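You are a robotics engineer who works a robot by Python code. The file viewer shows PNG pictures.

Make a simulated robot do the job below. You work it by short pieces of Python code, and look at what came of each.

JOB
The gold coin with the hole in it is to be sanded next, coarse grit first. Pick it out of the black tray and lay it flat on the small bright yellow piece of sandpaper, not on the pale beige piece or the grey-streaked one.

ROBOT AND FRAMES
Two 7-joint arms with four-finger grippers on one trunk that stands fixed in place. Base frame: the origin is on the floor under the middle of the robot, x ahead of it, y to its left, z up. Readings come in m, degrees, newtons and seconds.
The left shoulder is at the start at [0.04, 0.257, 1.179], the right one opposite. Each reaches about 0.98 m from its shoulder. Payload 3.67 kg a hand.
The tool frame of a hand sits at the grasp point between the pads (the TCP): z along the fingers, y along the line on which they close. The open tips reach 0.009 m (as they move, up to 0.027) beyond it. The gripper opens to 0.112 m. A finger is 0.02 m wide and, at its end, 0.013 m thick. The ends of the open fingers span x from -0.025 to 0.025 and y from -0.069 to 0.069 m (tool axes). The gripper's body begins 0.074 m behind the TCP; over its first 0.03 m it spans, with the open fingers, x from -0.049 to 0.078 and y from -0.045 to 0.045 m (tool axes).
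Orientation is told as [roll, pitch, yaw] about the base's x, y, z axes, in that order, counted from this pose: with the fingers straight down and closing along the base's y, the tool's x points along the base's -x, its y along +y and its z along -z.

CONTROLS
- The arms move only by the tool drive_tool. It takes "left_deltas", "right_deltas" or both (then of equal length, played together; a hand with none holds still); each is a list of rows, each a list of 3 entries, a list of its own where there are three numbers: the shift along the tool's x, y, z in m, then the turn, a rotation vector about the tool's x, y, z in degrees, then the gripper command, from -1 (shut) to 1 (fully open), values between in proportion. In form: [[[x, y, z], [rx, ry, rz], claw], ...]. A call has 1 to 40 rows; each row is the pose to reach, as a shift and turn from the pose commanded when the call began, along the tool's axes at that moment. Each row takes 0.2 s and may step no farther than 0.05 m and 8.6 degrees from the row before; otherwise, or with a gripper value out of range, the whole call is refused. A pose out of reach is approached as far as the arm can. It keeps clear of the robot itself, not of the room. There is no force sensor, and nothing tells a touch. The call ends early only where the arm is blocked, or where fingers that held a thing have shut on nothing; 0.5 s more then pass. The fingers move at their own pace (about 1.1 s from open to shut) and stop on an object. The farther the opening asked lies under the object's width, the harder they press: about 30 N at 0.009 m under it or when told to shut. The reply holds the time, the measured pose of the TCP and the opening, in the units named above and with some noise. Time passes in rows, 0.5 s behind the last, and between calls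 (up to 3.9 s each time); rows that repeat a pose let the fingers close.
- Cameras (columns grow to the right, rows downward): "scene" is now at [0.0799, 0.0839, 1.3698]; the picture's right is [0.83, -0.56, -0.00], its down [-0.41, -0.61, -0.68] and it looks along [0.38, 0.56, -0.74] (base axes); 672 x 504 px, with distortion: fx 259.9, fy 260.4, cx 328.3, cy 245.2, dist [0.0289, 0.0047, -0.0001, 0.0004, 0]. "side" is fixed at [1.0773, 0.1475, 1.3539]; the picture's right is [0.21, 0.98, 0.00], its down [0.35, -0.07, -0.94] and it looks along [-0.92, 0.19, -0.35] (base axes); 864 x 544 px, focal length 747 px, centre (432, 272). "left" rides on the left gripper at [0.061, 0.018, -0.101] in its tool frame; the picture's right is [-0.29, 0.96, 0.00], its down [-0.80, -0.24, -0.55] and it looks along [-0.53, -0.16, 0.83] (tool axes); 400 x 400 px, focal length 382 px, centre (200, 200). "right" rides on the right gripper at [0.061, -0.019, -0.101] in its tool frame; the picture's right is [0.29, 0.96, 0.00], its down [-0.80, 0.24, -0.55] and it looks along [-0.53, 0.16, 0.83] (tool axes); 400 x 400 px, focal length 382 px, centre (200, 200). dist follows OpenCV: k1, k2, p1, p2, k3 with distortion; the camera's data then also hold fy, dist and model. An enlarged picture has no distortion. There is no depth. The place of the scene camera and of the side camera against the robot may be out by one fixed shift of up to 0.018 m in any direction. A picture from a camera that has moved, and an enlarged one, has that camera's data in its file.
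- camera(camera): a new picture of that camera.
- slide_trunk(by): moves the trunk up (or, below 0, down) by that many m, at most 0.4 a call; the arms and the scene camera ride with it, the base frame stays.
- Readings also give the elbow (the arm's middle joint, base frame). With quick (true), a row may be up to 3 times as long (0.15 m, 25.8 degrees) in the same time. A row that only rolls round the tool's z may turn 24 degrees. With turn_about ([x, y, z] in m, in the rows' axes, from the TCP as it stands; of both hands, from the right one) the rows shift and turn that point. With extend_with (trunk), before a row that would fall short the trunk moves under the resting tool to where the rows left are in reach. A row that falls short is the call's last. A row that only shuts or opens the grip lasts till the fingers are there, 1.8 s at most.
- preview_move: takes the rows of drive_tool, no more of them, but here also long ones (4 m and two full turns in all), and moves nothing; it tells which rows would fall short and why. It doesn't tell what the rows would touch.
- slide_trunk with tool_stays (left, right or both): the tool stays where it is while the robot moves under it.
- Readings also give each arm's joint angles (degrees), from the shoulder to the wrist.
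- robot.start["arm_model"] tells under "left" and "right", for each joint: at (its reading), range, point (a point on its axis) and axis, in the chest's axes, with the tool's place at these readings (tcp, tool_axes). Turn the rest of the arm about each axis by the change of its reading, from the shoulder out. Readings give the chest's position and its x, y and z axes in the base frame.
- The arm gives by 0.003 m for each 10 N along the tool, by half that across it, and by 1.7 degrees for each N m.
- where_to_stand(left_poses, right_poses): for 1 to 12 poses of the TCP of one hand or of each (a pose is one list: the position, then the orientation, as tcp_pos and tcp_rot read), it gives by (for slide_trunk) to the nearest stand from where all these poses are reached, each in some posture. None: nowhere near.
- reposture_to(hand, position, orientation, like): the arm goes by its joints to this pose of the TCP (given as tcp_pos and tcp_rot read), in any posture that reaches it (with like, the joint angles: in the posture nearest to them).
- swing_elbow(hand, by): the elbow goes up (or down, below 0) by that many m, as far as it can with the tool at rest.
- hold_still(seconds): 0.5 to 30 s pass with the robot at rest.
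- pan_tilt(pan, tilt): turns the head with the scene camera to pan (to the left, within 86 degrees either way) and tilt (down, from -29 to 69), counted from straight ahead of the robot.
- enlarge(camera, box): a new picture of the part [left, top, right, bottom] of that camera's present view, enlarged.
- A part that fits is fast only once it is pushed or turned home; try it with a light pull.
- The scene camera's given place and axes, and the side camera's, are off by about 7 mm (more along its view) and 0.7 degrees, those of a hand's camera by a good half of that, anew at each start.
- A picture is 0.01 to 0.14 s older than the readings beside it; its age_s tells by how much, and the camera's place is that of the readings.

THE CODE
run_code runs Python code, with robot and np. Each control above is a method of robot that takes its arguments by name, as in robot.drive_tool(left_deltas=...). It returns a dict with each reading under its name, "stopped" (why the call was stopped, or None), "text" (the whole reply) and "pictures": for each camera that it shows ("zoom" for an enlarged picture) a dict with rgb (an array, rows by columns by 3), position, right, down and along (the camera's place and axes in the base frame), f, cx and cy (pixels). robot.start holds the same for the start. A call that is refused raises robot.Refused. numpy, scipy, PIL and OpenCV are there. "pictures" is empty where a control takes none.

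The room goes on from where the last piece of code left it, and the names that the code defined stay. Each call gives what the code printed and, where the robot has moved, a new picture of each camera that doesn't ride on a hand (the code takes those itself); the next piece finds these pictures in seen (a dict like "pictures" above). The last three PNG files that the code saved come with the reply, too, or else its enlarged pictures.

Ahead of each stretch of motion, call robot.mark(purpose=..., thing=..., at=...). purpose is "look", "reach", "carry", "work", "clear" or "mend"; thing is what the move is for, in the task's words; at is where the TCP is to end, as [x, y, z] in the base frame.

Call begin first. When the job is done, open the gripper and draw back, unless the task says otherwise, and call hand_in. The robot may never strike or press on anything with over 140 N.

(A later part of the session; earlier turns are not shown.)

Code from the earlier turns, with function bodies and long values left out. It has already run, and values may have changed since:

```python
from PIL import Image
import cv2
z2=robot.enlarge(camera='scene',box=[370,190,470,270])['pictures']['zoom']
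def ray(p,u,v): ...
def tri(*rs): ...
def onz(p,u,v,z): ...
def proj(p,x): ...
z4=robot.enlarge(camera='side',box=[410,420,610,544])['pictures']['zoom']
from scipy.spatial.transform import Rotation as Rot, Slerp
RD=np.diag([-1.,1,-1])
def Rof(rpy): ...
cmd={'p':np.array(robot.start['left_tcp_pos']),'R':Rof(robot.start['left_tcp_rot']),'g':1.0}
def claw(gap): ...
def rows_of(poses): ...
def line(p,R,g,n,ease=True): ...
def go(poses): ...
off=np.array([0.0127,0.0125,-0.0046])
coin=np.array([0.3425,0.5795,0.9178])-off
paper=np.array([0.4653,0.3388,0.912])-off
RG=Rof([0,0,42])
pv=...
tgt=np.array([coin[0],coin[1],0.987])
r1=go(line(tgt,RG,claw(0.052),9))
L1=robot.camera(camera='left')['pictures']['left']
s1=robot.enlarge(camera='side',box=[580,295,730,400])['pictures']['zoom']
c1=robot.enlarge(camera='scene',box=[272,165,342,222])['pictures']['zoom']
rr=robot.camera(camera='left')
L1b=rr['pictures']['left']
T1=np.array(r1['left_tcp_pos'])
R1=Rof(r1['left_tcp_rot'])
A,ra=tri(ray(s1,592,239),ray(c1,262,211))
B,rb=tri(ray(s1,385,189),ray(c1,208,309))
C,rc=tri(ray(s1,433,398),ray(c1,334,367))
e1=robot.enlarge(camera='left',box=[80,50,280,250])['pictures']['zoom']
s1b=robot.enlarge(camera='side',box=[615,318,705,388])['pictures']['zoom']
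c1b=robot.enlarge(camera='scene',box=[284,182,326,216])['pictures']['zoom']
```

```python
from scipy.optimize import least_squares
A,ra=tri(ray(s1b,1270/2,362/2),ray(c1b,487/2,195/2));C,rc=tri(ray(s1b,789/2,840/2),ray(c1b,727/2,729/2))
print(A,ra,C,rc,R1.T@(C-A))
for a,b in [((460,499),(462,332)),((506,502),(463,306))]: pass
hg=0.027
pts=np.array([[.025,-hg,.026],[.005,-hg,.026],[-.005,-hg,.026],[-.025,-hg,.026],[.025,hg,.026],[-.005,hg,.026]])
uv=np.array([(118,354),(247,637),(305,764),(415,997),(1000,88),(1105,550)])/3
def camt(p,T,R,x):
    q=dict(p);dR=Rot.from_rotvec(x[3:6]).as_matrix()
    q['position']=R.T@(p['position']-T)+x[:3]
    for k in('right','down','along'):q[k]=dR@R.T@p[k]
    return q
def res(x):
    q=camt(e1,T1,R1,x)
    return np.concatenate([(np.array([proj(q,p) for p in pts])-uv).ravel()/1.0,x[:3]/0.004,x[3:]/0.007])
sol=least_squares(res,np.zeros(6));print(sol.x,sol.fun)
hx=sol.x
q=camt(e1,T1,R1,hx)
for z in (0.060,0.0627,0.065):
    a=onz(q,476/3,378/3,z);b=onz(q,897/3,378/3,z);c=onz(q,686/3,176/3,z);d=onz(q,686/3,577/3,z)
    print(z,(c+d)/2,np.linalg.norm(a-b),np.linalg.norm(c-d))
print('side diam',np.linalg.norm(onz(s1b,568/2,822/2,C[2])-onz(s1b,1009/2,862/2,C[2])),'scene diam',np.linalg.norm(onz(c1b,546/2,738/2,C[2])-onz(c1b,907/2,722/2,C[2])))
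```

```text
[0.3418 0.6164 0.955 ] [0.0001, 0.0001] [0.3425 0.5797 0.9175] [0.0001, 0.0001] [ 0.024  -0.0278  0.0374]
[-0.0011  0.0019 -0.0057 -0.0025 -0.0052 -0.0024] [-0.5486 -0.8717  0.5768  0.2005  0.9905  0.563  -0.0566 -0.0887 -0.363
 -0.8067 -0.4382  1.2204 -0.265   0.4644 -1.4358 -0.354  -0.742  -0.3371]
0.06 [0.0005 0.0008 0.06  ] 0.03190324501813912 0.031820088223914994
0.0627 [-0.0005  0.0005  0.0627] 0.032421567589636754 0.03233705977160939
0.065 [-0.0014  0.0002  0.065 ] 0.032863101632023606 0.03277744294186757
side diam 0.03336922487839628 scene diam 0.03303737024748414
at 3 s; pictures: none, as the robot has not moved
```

```python
tgt=cmd['p']+RG@np.array([-0.001,-0.0003,0]);tgt[2]=0.9478
robot.mark(purpose='reach',thing='gold coin with the hole',at=[float(a) for a in tgt])
r2=go(line(tgt,RG,cmd['g'],6))
e2=robot.enlarge(camera='left',box=[80,50,280,250])['pictures']['zoom']
Image.fromarray(e2['rgb']).resize((1200,1200),Image.LANCZOS).save('e1.png')
s2=robot.enlarge(camera='side',box=[605,335,705,405])['pictures']['zoom']
c2=robot.enlarge(camera='scene',box=[286,188,330,222])['pictures']['zoom']
Image.fromarray(s2['rgb']).resize((1728,1088),Image.LANCZOS).save('s1.png');Image.fromarray(c2['rgb']).resize((1344,1012),Image.LANCZOS).save('c1.png')
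```

```text
time_s: 4.5
left_tcp_pos: [0.3296, 0.5662, 0.95]
left_tcp_rot: [-0.2, -0.2, 41.7]
left_finger_gap: 0.0539
left_joint angles: [40.0, 121.8, -56.1, 122.6, 105.0, -67.9, 47.3]
left_elbow: [-0.0534, 0.5695, 1.3164]
right_tcp_pos: [0.5061, 0.0437, 1.1785]
right_tcp_rot: [-0.1, 0.1, 0.0]
right_finger_gap: 0.1118
right_joint angles: [100.1, 13.5, -70.9, 86.2, -81.0, 111.7, -104.0]
right_elbow: [0.3839, -0.3091, 1.2511]
left joints allow a turn about the tool's z of: [220.0, -140.0]
trunk travel left (down, up): [-0.3, 0.214]
chest position: [0.0037, 0.0018, 1.1772]
chest axes: [[1.0, 0.0, -0.0035], [0.0, 1.0, -0.002], [0.0035, 0.002, 1.0]]
head pan, tilt: [56.0, 47.2]
at 5 s; pictures: scene, side, e1.png, s1.png, c1.png
```

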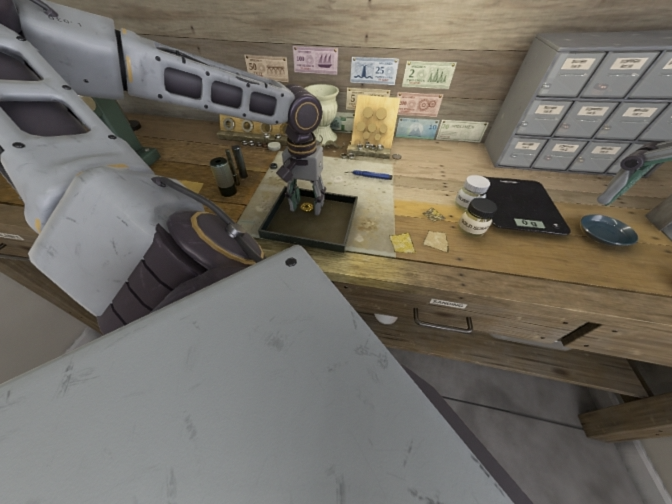

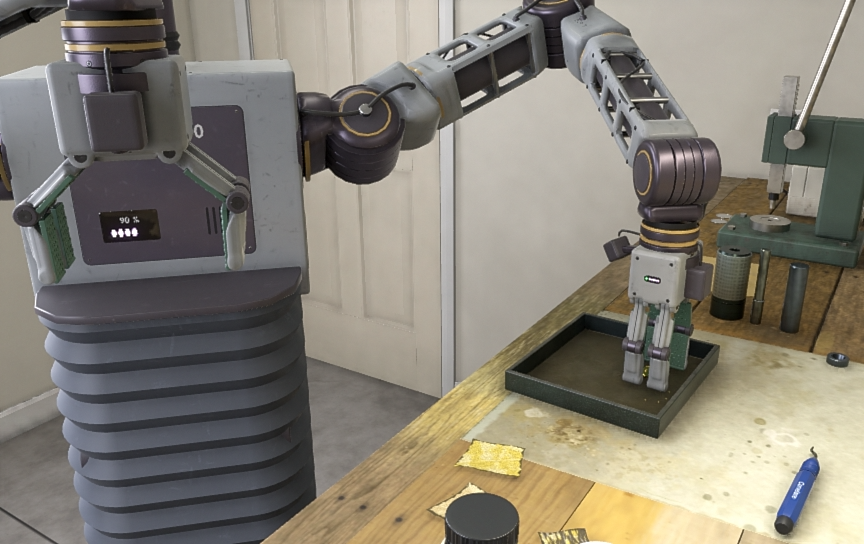

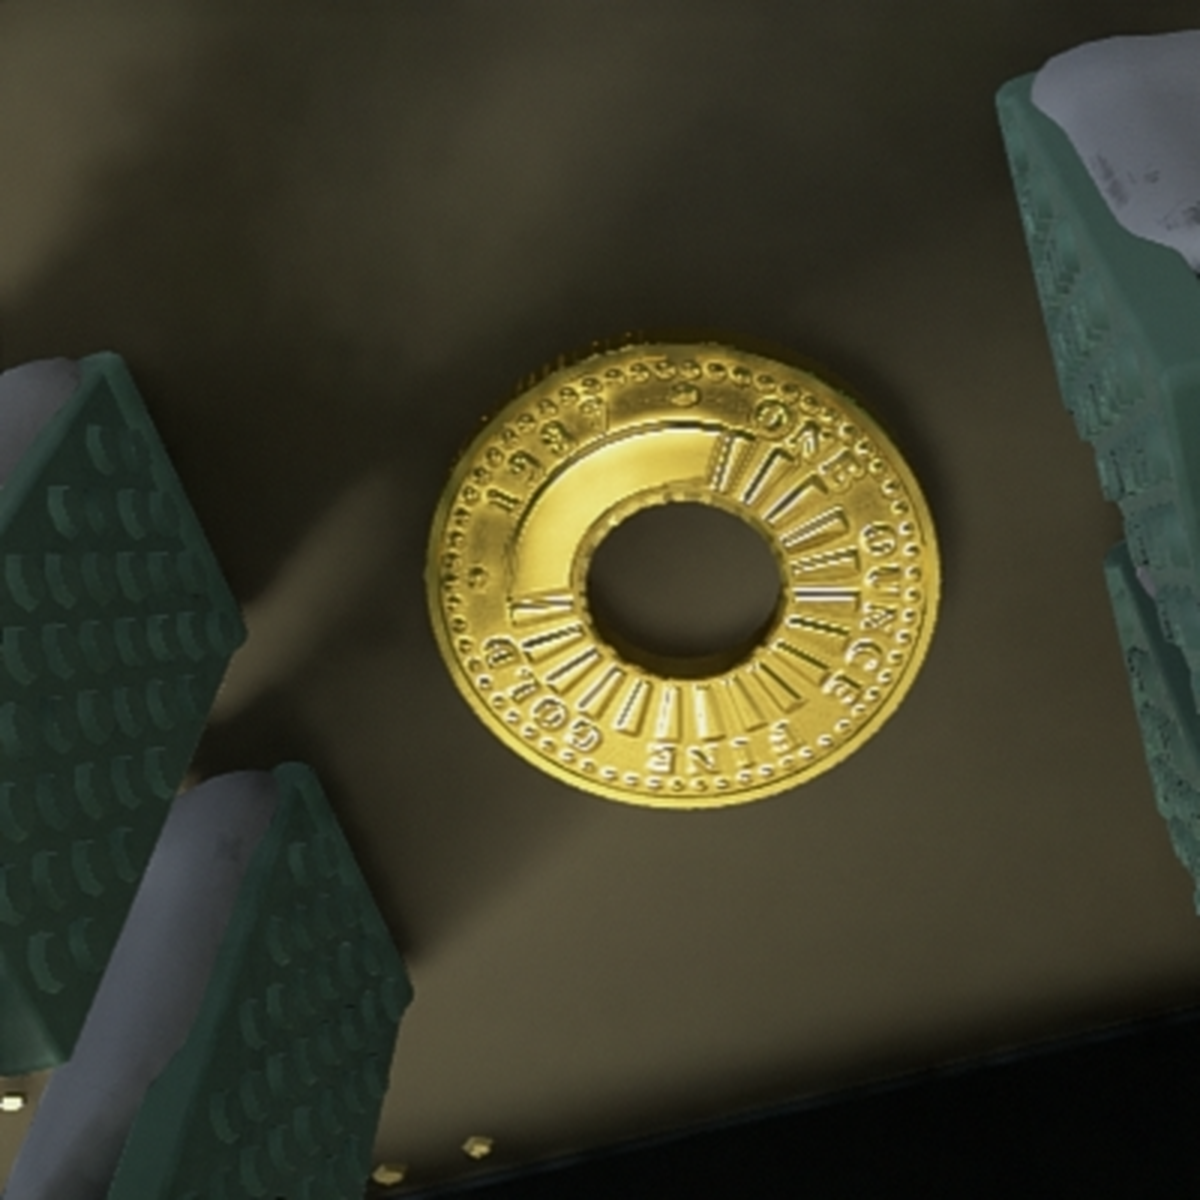

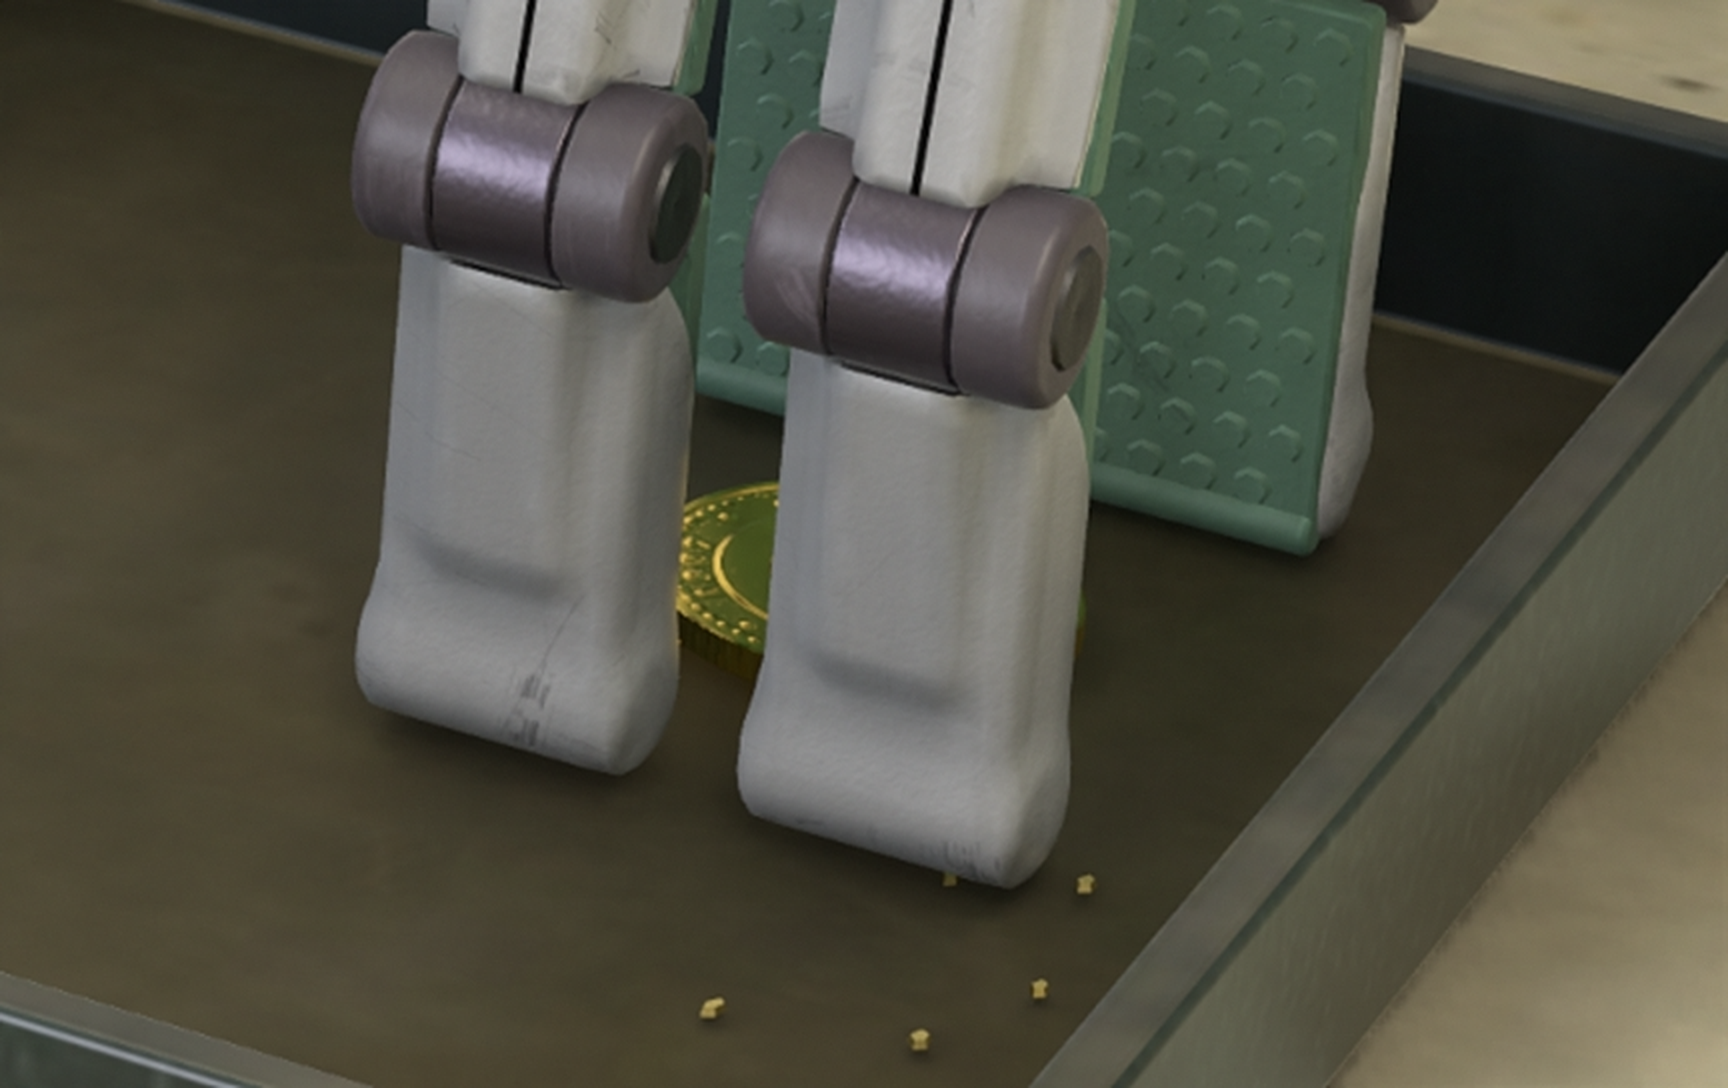

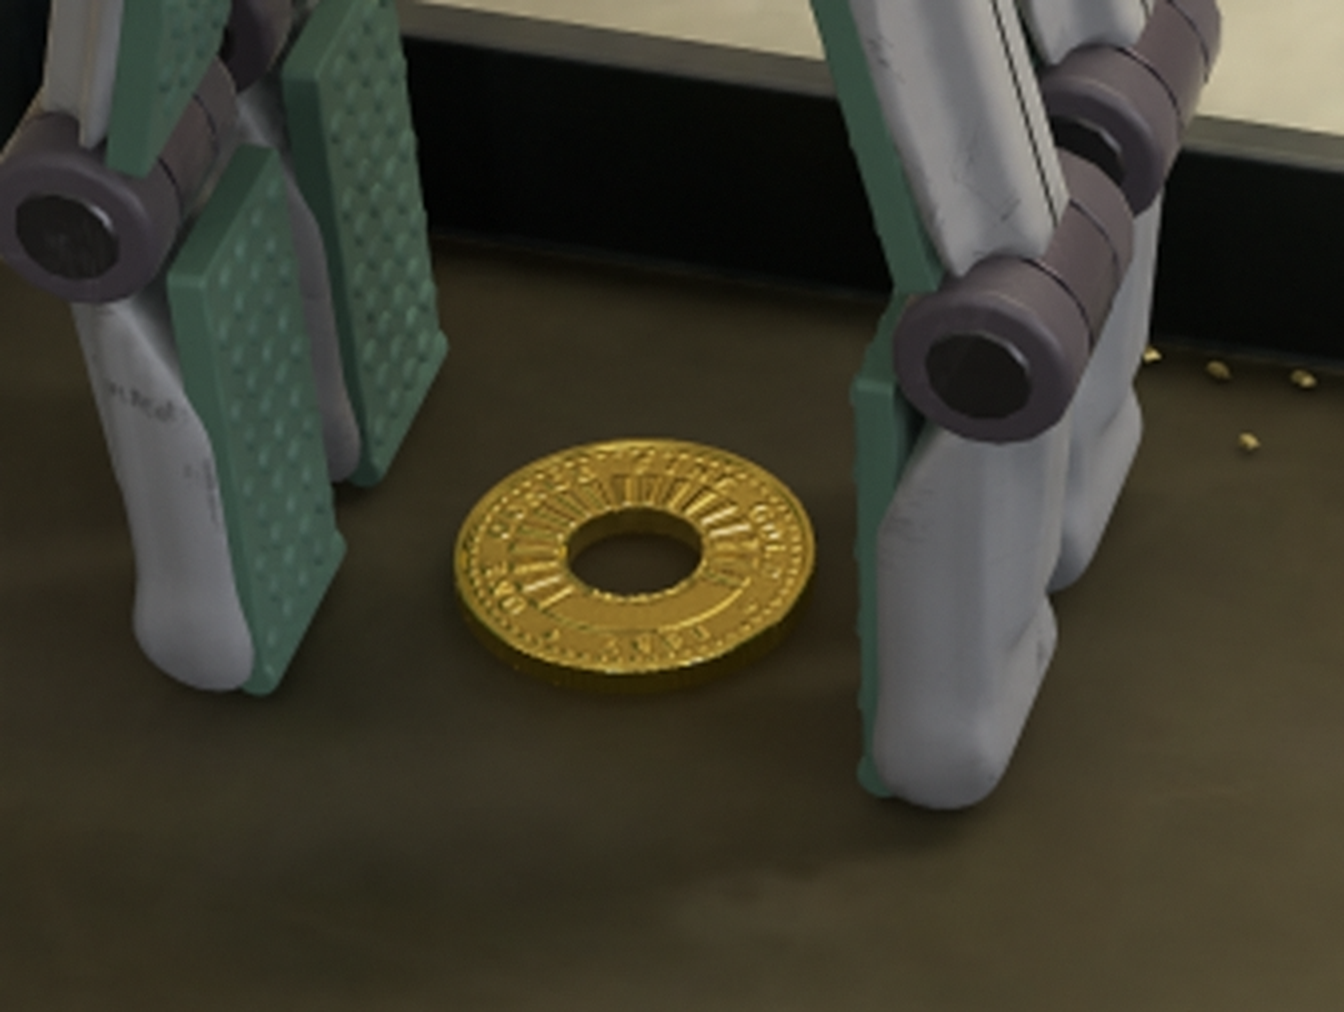

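```python
T2=np.array(r2['left_tcp_pos']);R2=Rof(r2['left_tcp_rot'])
A2,ra=tri(ray(s2,1309/2,555/2),ray(c2,445/2,358/2));print(A2,ra,R2.T@(C-A2))
print('crumb',tri(ray(s2,920/2,1041/2),ray(c2,1248/2,441/2)),tri(ray(s2,1040/2,989/2),ray(c2,1218/2,370/2)))
q=camt(e2,T2,R2,hx)
for z in (0.022,0.024,0.026):
    a=onz(q,425/3,582/3,z);b=onz(q,943/3,578/3,z);c=onz(q,686/3,343/3,z);d=onz(q,686/3,811/3,z)
    print(z,(c+d)/2,np.linalg.norm(a-b),np.linalg.norm(c-d))
```

```text
[0.3435 0.6171 0.9155] [0.0003, 0.0003] [ 0.0256 -0.0273 -0.002 ]
crumb (array([0.3982, 0.5587, 0.9142]), [0.0043, 0.0043]) (array([0.3996, 0.5665, 0.9178]), [0.0035, 0.0035])
0.022 [-0.0016  0.0013  0.022 ] 0.03217658175756848 0.03208095996517341
0.024 [-0.0026  0.001   0.024 ] 0.032674204866851346 0.03257710424696597
0.026 [-0.0035  0.0007  0.026 ] 0.033171827976134195 0.03307324852875852
at 5 s; pictures: none, as the robot has not moved
```

```python
tgt=cmd['p']+RG@np.array([-0.001,0,0.0005])
robot.mark(purpose='reach',thing='gold coin with the hole',at=[float(a) for a in tgt])
g=claw(0.023)
r3=go([(tgt,RG,claw(0.042)),(tgt,RG,claw(0.032)),(tgt,RG,g)])
e3=robot.enlarge(camera='left',box=[80,50,280,250])['pictures']['zoom']
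Image.fromarray(e3['rgb']).resize((1200,1200),Image.LANCZOS).save('e1.png')
c3=robot.enlarge(camera='scene',box=[286,188,330,222])['pictures']['zoom']
Image.fromarray(c3['rgb']).resize((1344,1012),Image.LANCZOS).save('c1.png')
```

```text
time_s: 6.4
left_tcp_pos: [0.3306, 0.5662, 0.9501]
left_tcp_rot: [0.0, -0.1, 42.1]
left_finger_gap: 0.0303
left_joint angles: [39.9, 121.6, -55.8, 122.3, 105.1, -68.3, 47.6]
left_elbow: [-0.0485, 0.5696, 1.3127]
right_tcp_pos: [0.5051, 0.0448, 1.1778]
right_tcp_rot: [-0.1, 0.1, 0.0]
right_finger_gap: 0.1118
right_joint angles: [100.1, 13.4, -71.0, 86.1, -81.1, 111.7, -104.0]
right_elbow: [0.3834, -0.3062, 1.2489]
left joints allow a turn about the tool's z of: [220.0, -140.0]
trunk travel left (down, up): [-0.3, 0.214]
chest position: [0.0035, 0.0009, 1.1782]
chest axes: [[1.0, 0.0, -0.0031], [0.0, 1.0, -0.0015], [0.0031, 0.0015, 1.0]]
head pan, tilt: [56.0, 47.2]
at 6 s; pictures: scene, side, e1.png, c1.png
```

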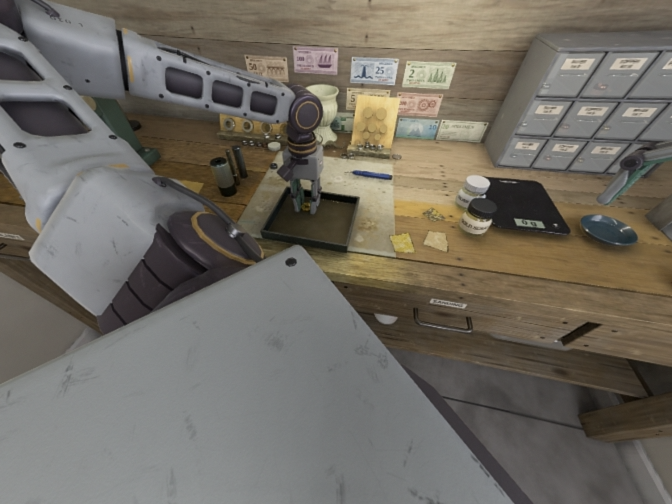

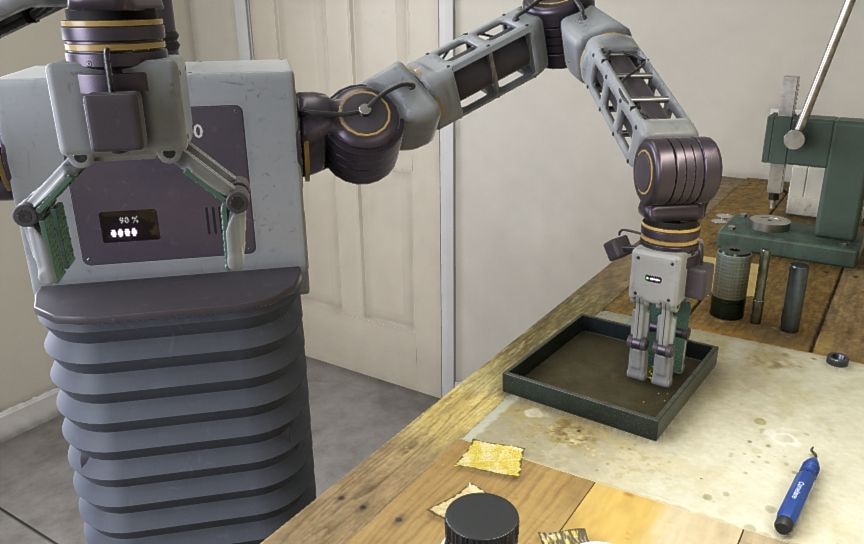

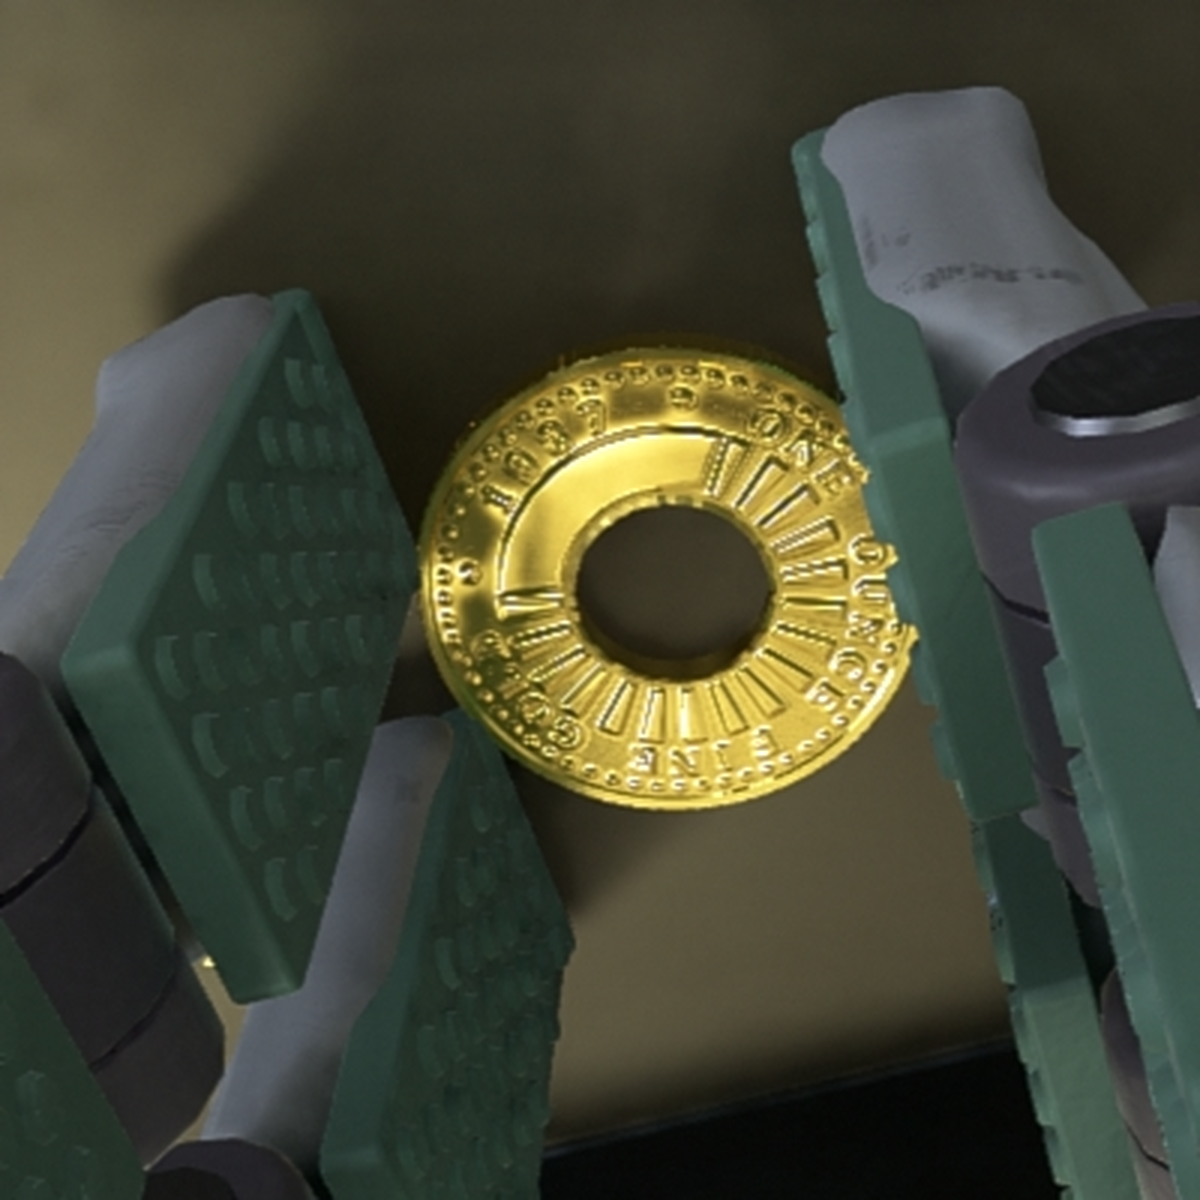

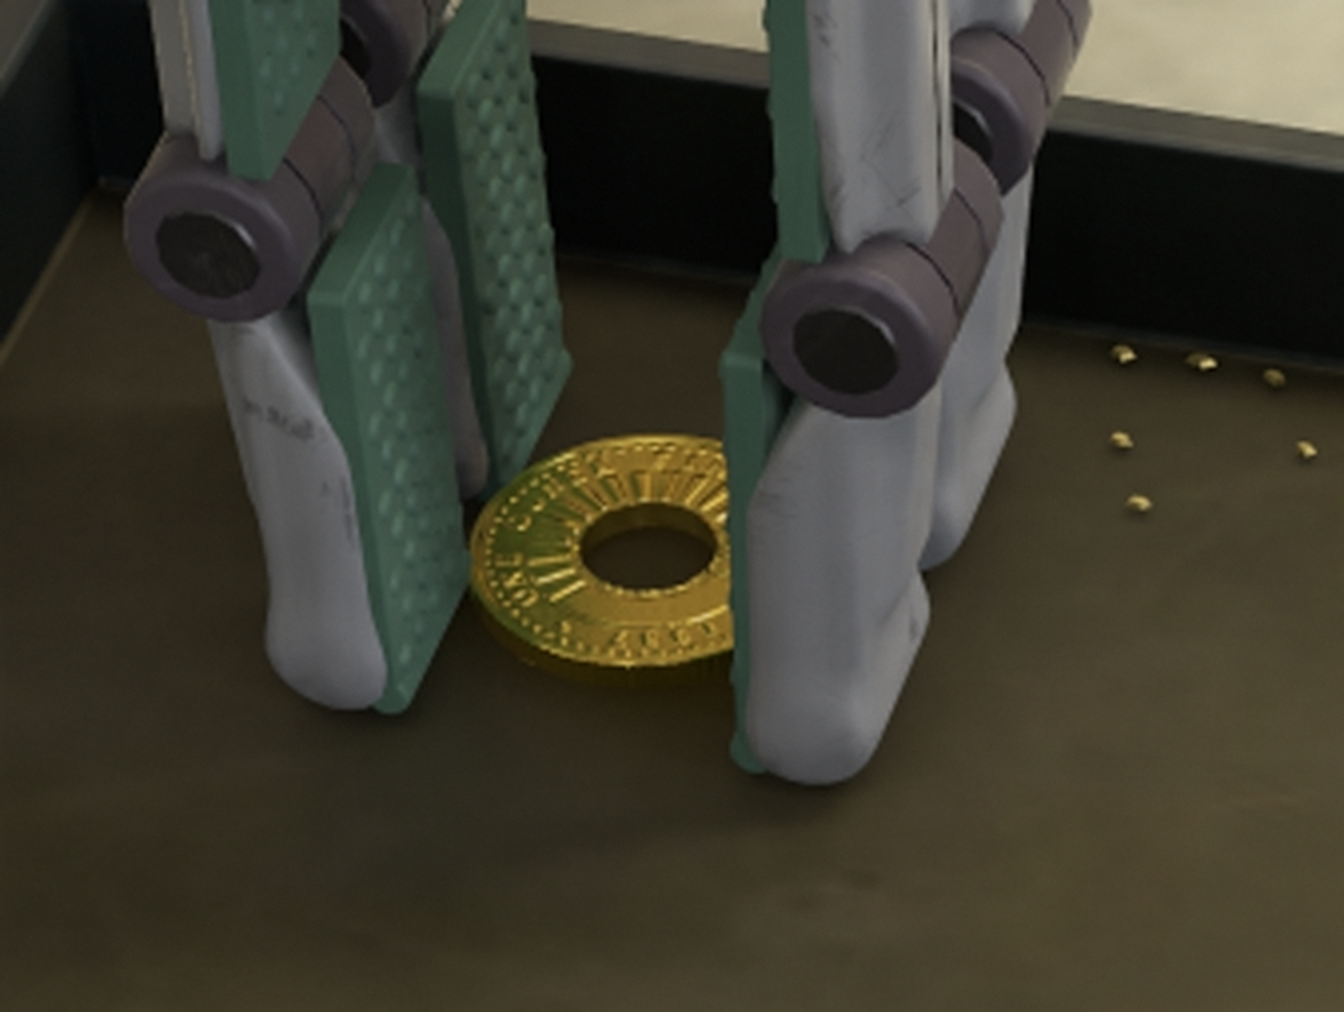

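```python
off2=np.array([0.012,0.0132,-0.008])
paper=np.array([0.4653,0.3388,0.912])-off2
robot.mark(purpose='carry',thing='gold coin with the hole',at=[float(paper[0]),float(paper[1]),0.947])
tgt=cmd['p'].copy();tgt[2]=0.995
r4=go(line(tgt,RG,cmd['g'],5))
e4=robot.enlarge(camera='left',box=[80,50,280,250])['pictures']['zoom']
Image.fromarray(e4['rgb']).resize((1200,1200),Image.LANCZOS).save('e1.png')
c4=robot.enlarge(camera='scene',box=[380,224,426,262])['pictures']['zoom']
Image.fromarray(c4['rgb']).resize((1344,1012),Image.LANCZOS).save('c1.png')
s4=robot.enlarge(camera='side',box=[445,428,535,488])['pictures']['zoom']
Image.fromarray(s4['rgb']).resize((1728,1088),Image.LANCZOS).save('s1.png')
```

```text
time_s: 7.9
left_tcp_pos: [0.3303, 0.5667, 0.9959]
left_tcp_rot: [0.0, 0.0, 42.1]
left_finger_gap: 0.0303
left_joint angles: [42.0, 123.7, -51.6, 122.1, 109.0, -73.8, 46.4]
left_elbow: [-0.0606, 0.5612, 1.3248]
right_tcp_pos: [0.5051, 0.0452, 1.1778]
right_tcp_rot: [-0.1, 0.1, 0.0]
right_finger_gap: 0.1118
right_joint angles: [100.1, 13.5, -71.0, 86.2, -81.0, 111.7, -104.0]
right_elbow: [0.3813, -0.3076, 1.2494]
left joints allow a turn about the tool's z of: [220.0, -140.0]
trunk travel left (down, up): [-0.3, 0.214]
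chest position: [0.0042, 0.0021, 1.1785]
chest axes: [[1.0, 0.0, -0.0034], [0.0, 1.0, -0.0022], [0.0034, 0.0022, 1.0]]
head pan, tilt: [56.0, 47.2]
at 8 s; pictures: scene, side, e1.png, c1.png, s1.png
```

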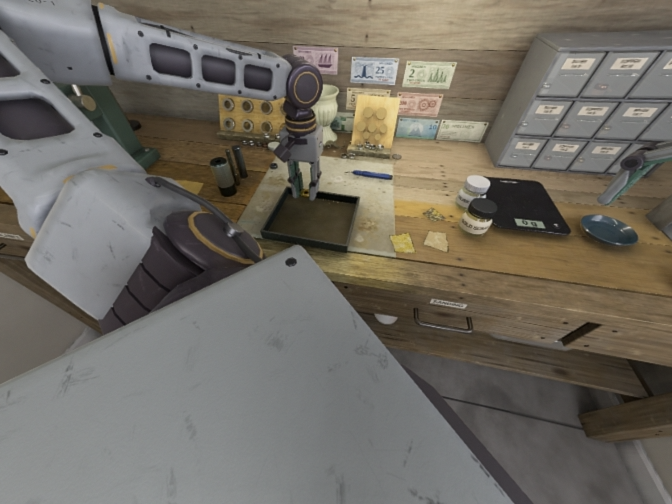

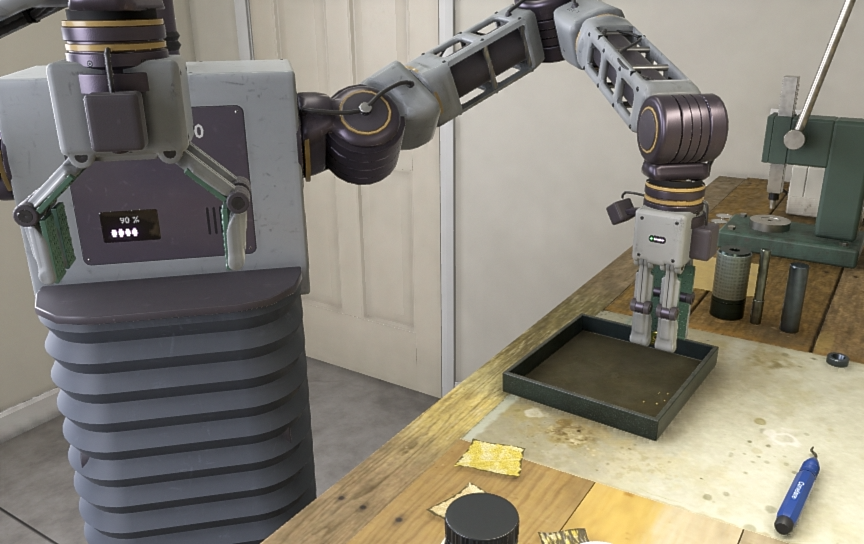

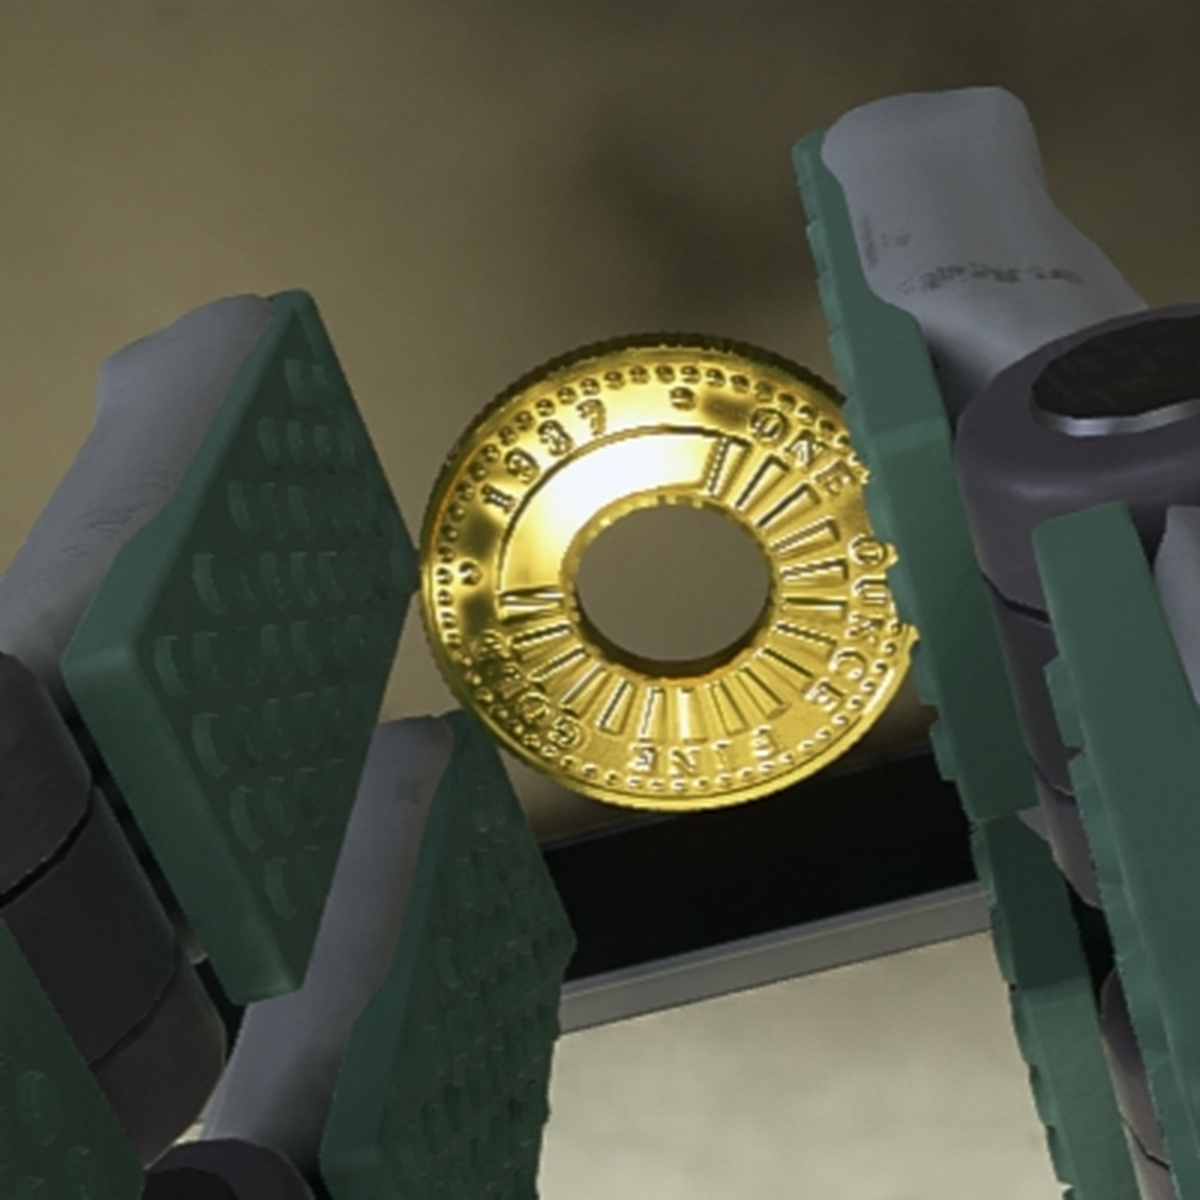

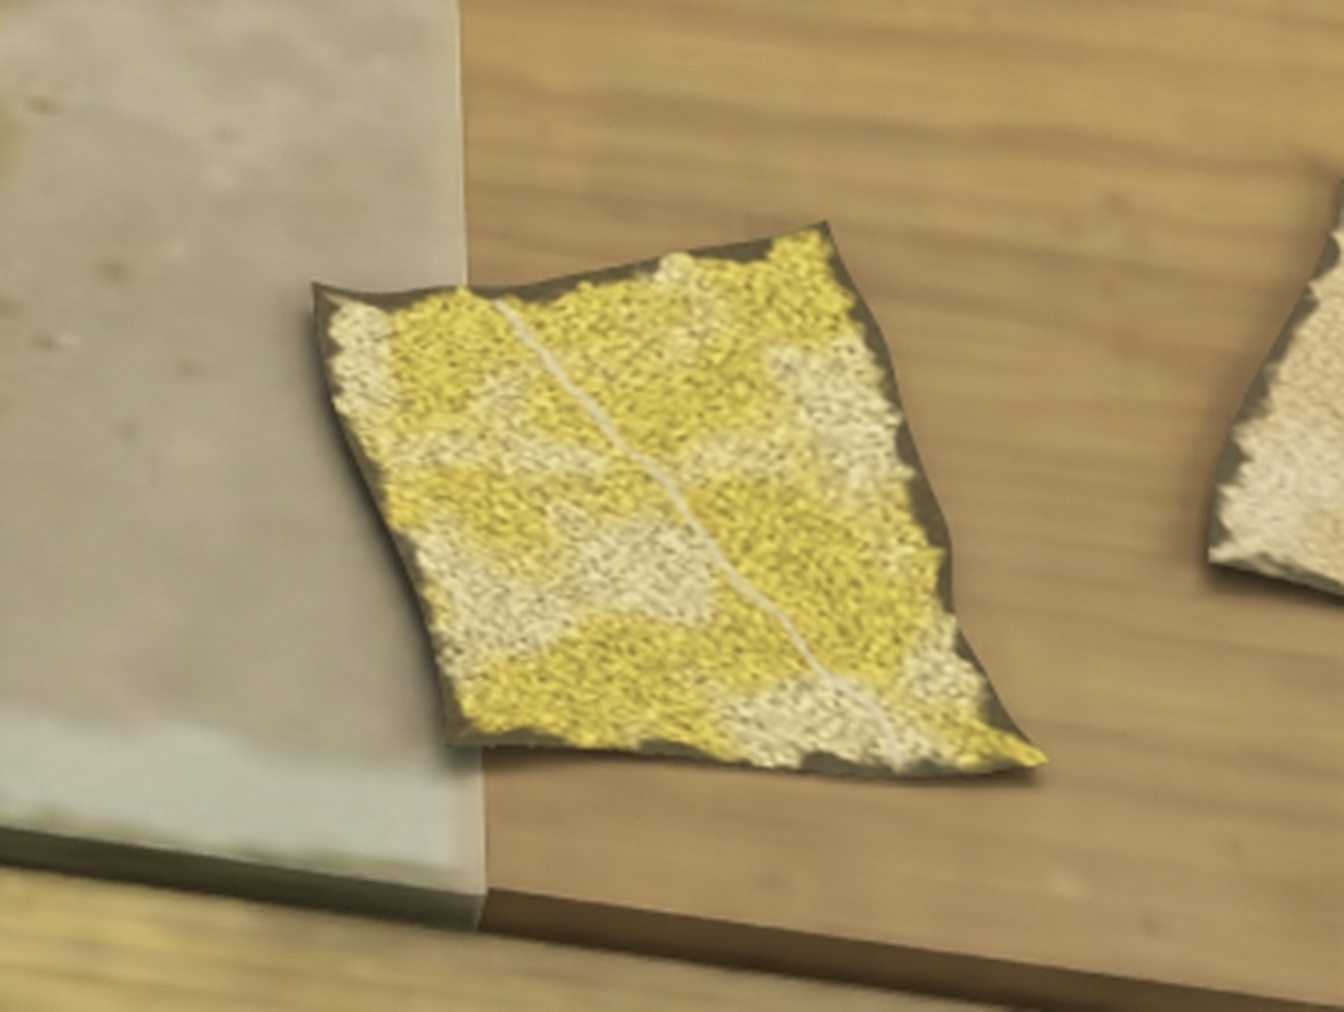

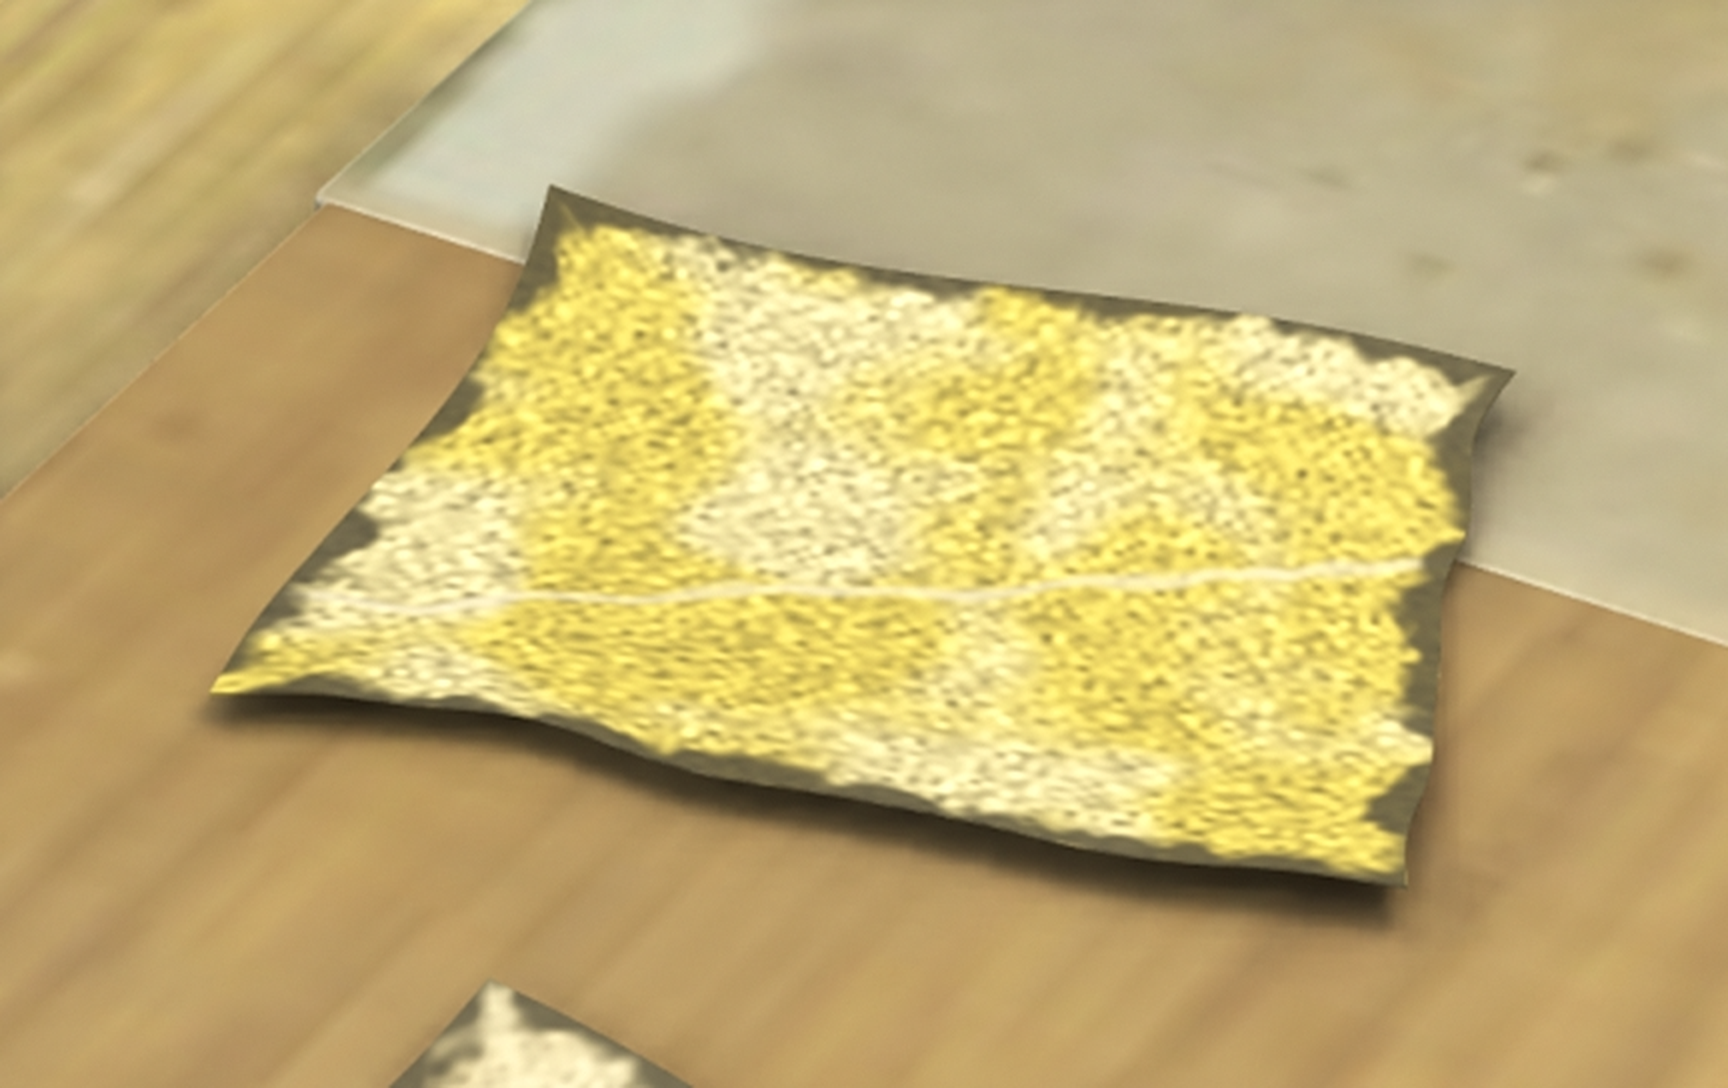

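```python
PP=[]
for a,b in [((665,478),(985,595)),((828,678),(520,598)),((497,300),(1415,563)),((714,615),(685,530)),((485,888),(320,200))]:
    x=tri(ray(c4,a[0]/2,a[1]/2),ray(s4,b[0]/2,b[1]/2));print(x);PP.append(x[0])
poly=np.array([onz(c4,u/2,v/2,PP[0][2])[:2] for u,v in [(313,283),(470,290),(828,222),(890,360),(950,560),(960,630),(1048,765),(900,780),(448,745),(410,570),(330,400)]],np.float32)*1000
m=cv2.moments(poly);PC=np.array([m['m10']/m['m00']/1000,m['m01']/m['m00']/1000,PP[0][2]]);print('centre',PC)
paper=PC-off2
assert np.linalg.norm(paper-[0.453,0.326,0.92])<0.008
p0=cmd['p'].copy();p1=np.array([paper[0],paper[1],0.962]);poses=[];n=13
for i in range(1,n+1):
    t=i/n;u=min(1,i/(n-1));s=u*u*(3-2*u);p=p0+(p1-p0)*s
    w=np.clip((t-0.55)/0.45,0,1);w=w*w*(3-2*w)
    p[2]=p0[2]+0.004*np.sin(np.pi*min(1,t/0.7))+(p1[2]-p0[2])*w
    poses.append((p,RG,cmd['g']))
robot.mark(purpose='carry',thing='gold coin with the hole',at=[float(paper[0]),float(paper[1]),0.947])
r5=go(poses)
e5=robot.enlarge(camera='left',box=[60,10,320,270])['pictures']['zoom']
Image.fromarray(e5['rgb']).resize((1200,1200),Image.LANCZOS).save('e1.png')
c5=robot.enlarge(camera='scene',box=[378,218,428,258])['pictures']['zoom']
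Image.fromarray(c5['rgb']).resize((1344,1012),Image.LANCZOS).save('c1.png')
s5=robot.enlarge(camera='side',box=[440,415,545,485])['pictures']['zoom']
Image.fromarray(s5['rgb']).resize((1728,1088),Image.LANCZOS).save('s1.png')
```

```text
(array([0.4693, 0.3416, 0.9105]), [0.0001, 0.0001])
(array([0.464 , 0.3163, 0.9103]), [0.0003, 0.0003])
(array([0.472 , 0.3659, 0.9112]), [0.0002, 0.0002])
(array([0.4605, 0.3268, 0.9109]), [0.0001, 0.0001])
(array([0.4223, 0.3156, 0.9095]), [0.0001, 0.0001])
centre [0.4669 0.3391 0.9105]
time_s: 11.0
left_tcp_pos: [0.4528, 0.3239, 0.9625]
left_tcp_rot: [0.0, 0.2, 41.9]
left_finger_gap: 0.0303
left_joint angles: [39.8, 67.9, -33.4, 123.7, 80.2, -106.1, 87.6]
left_elbow: [0.1543, 0.5746, 1.0798]
right_tcp_pos: [0.5052, 0.0453, 1.1778]
right_tcp_rot: [-0.1, 0.1, 0.0]
right_finger_gap: 0.1118
right_joint angles: [100.2, 13.4, -70.9, 86.2, -81.0, 111.8, -103.8]
right_elbow: [0.3813, -0.3054, 1.251]
left joints allow a turn about the tool's z of: [260.0, -80.0]
trunk travel left (down, up): [-0.3, 0.214]
chest position: [0.0057, 0.001, 1.1767]
chest axes: [[1.0, -0.0001, -0.0043], [0.0001, 1.0, -0.0017], [0.0043, 0.0017, 1.0]]
head pan, tilt: [56.0, 47.2]
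at 11 s; pictures: scene, side, e1.png, c1.png, s1.png
```

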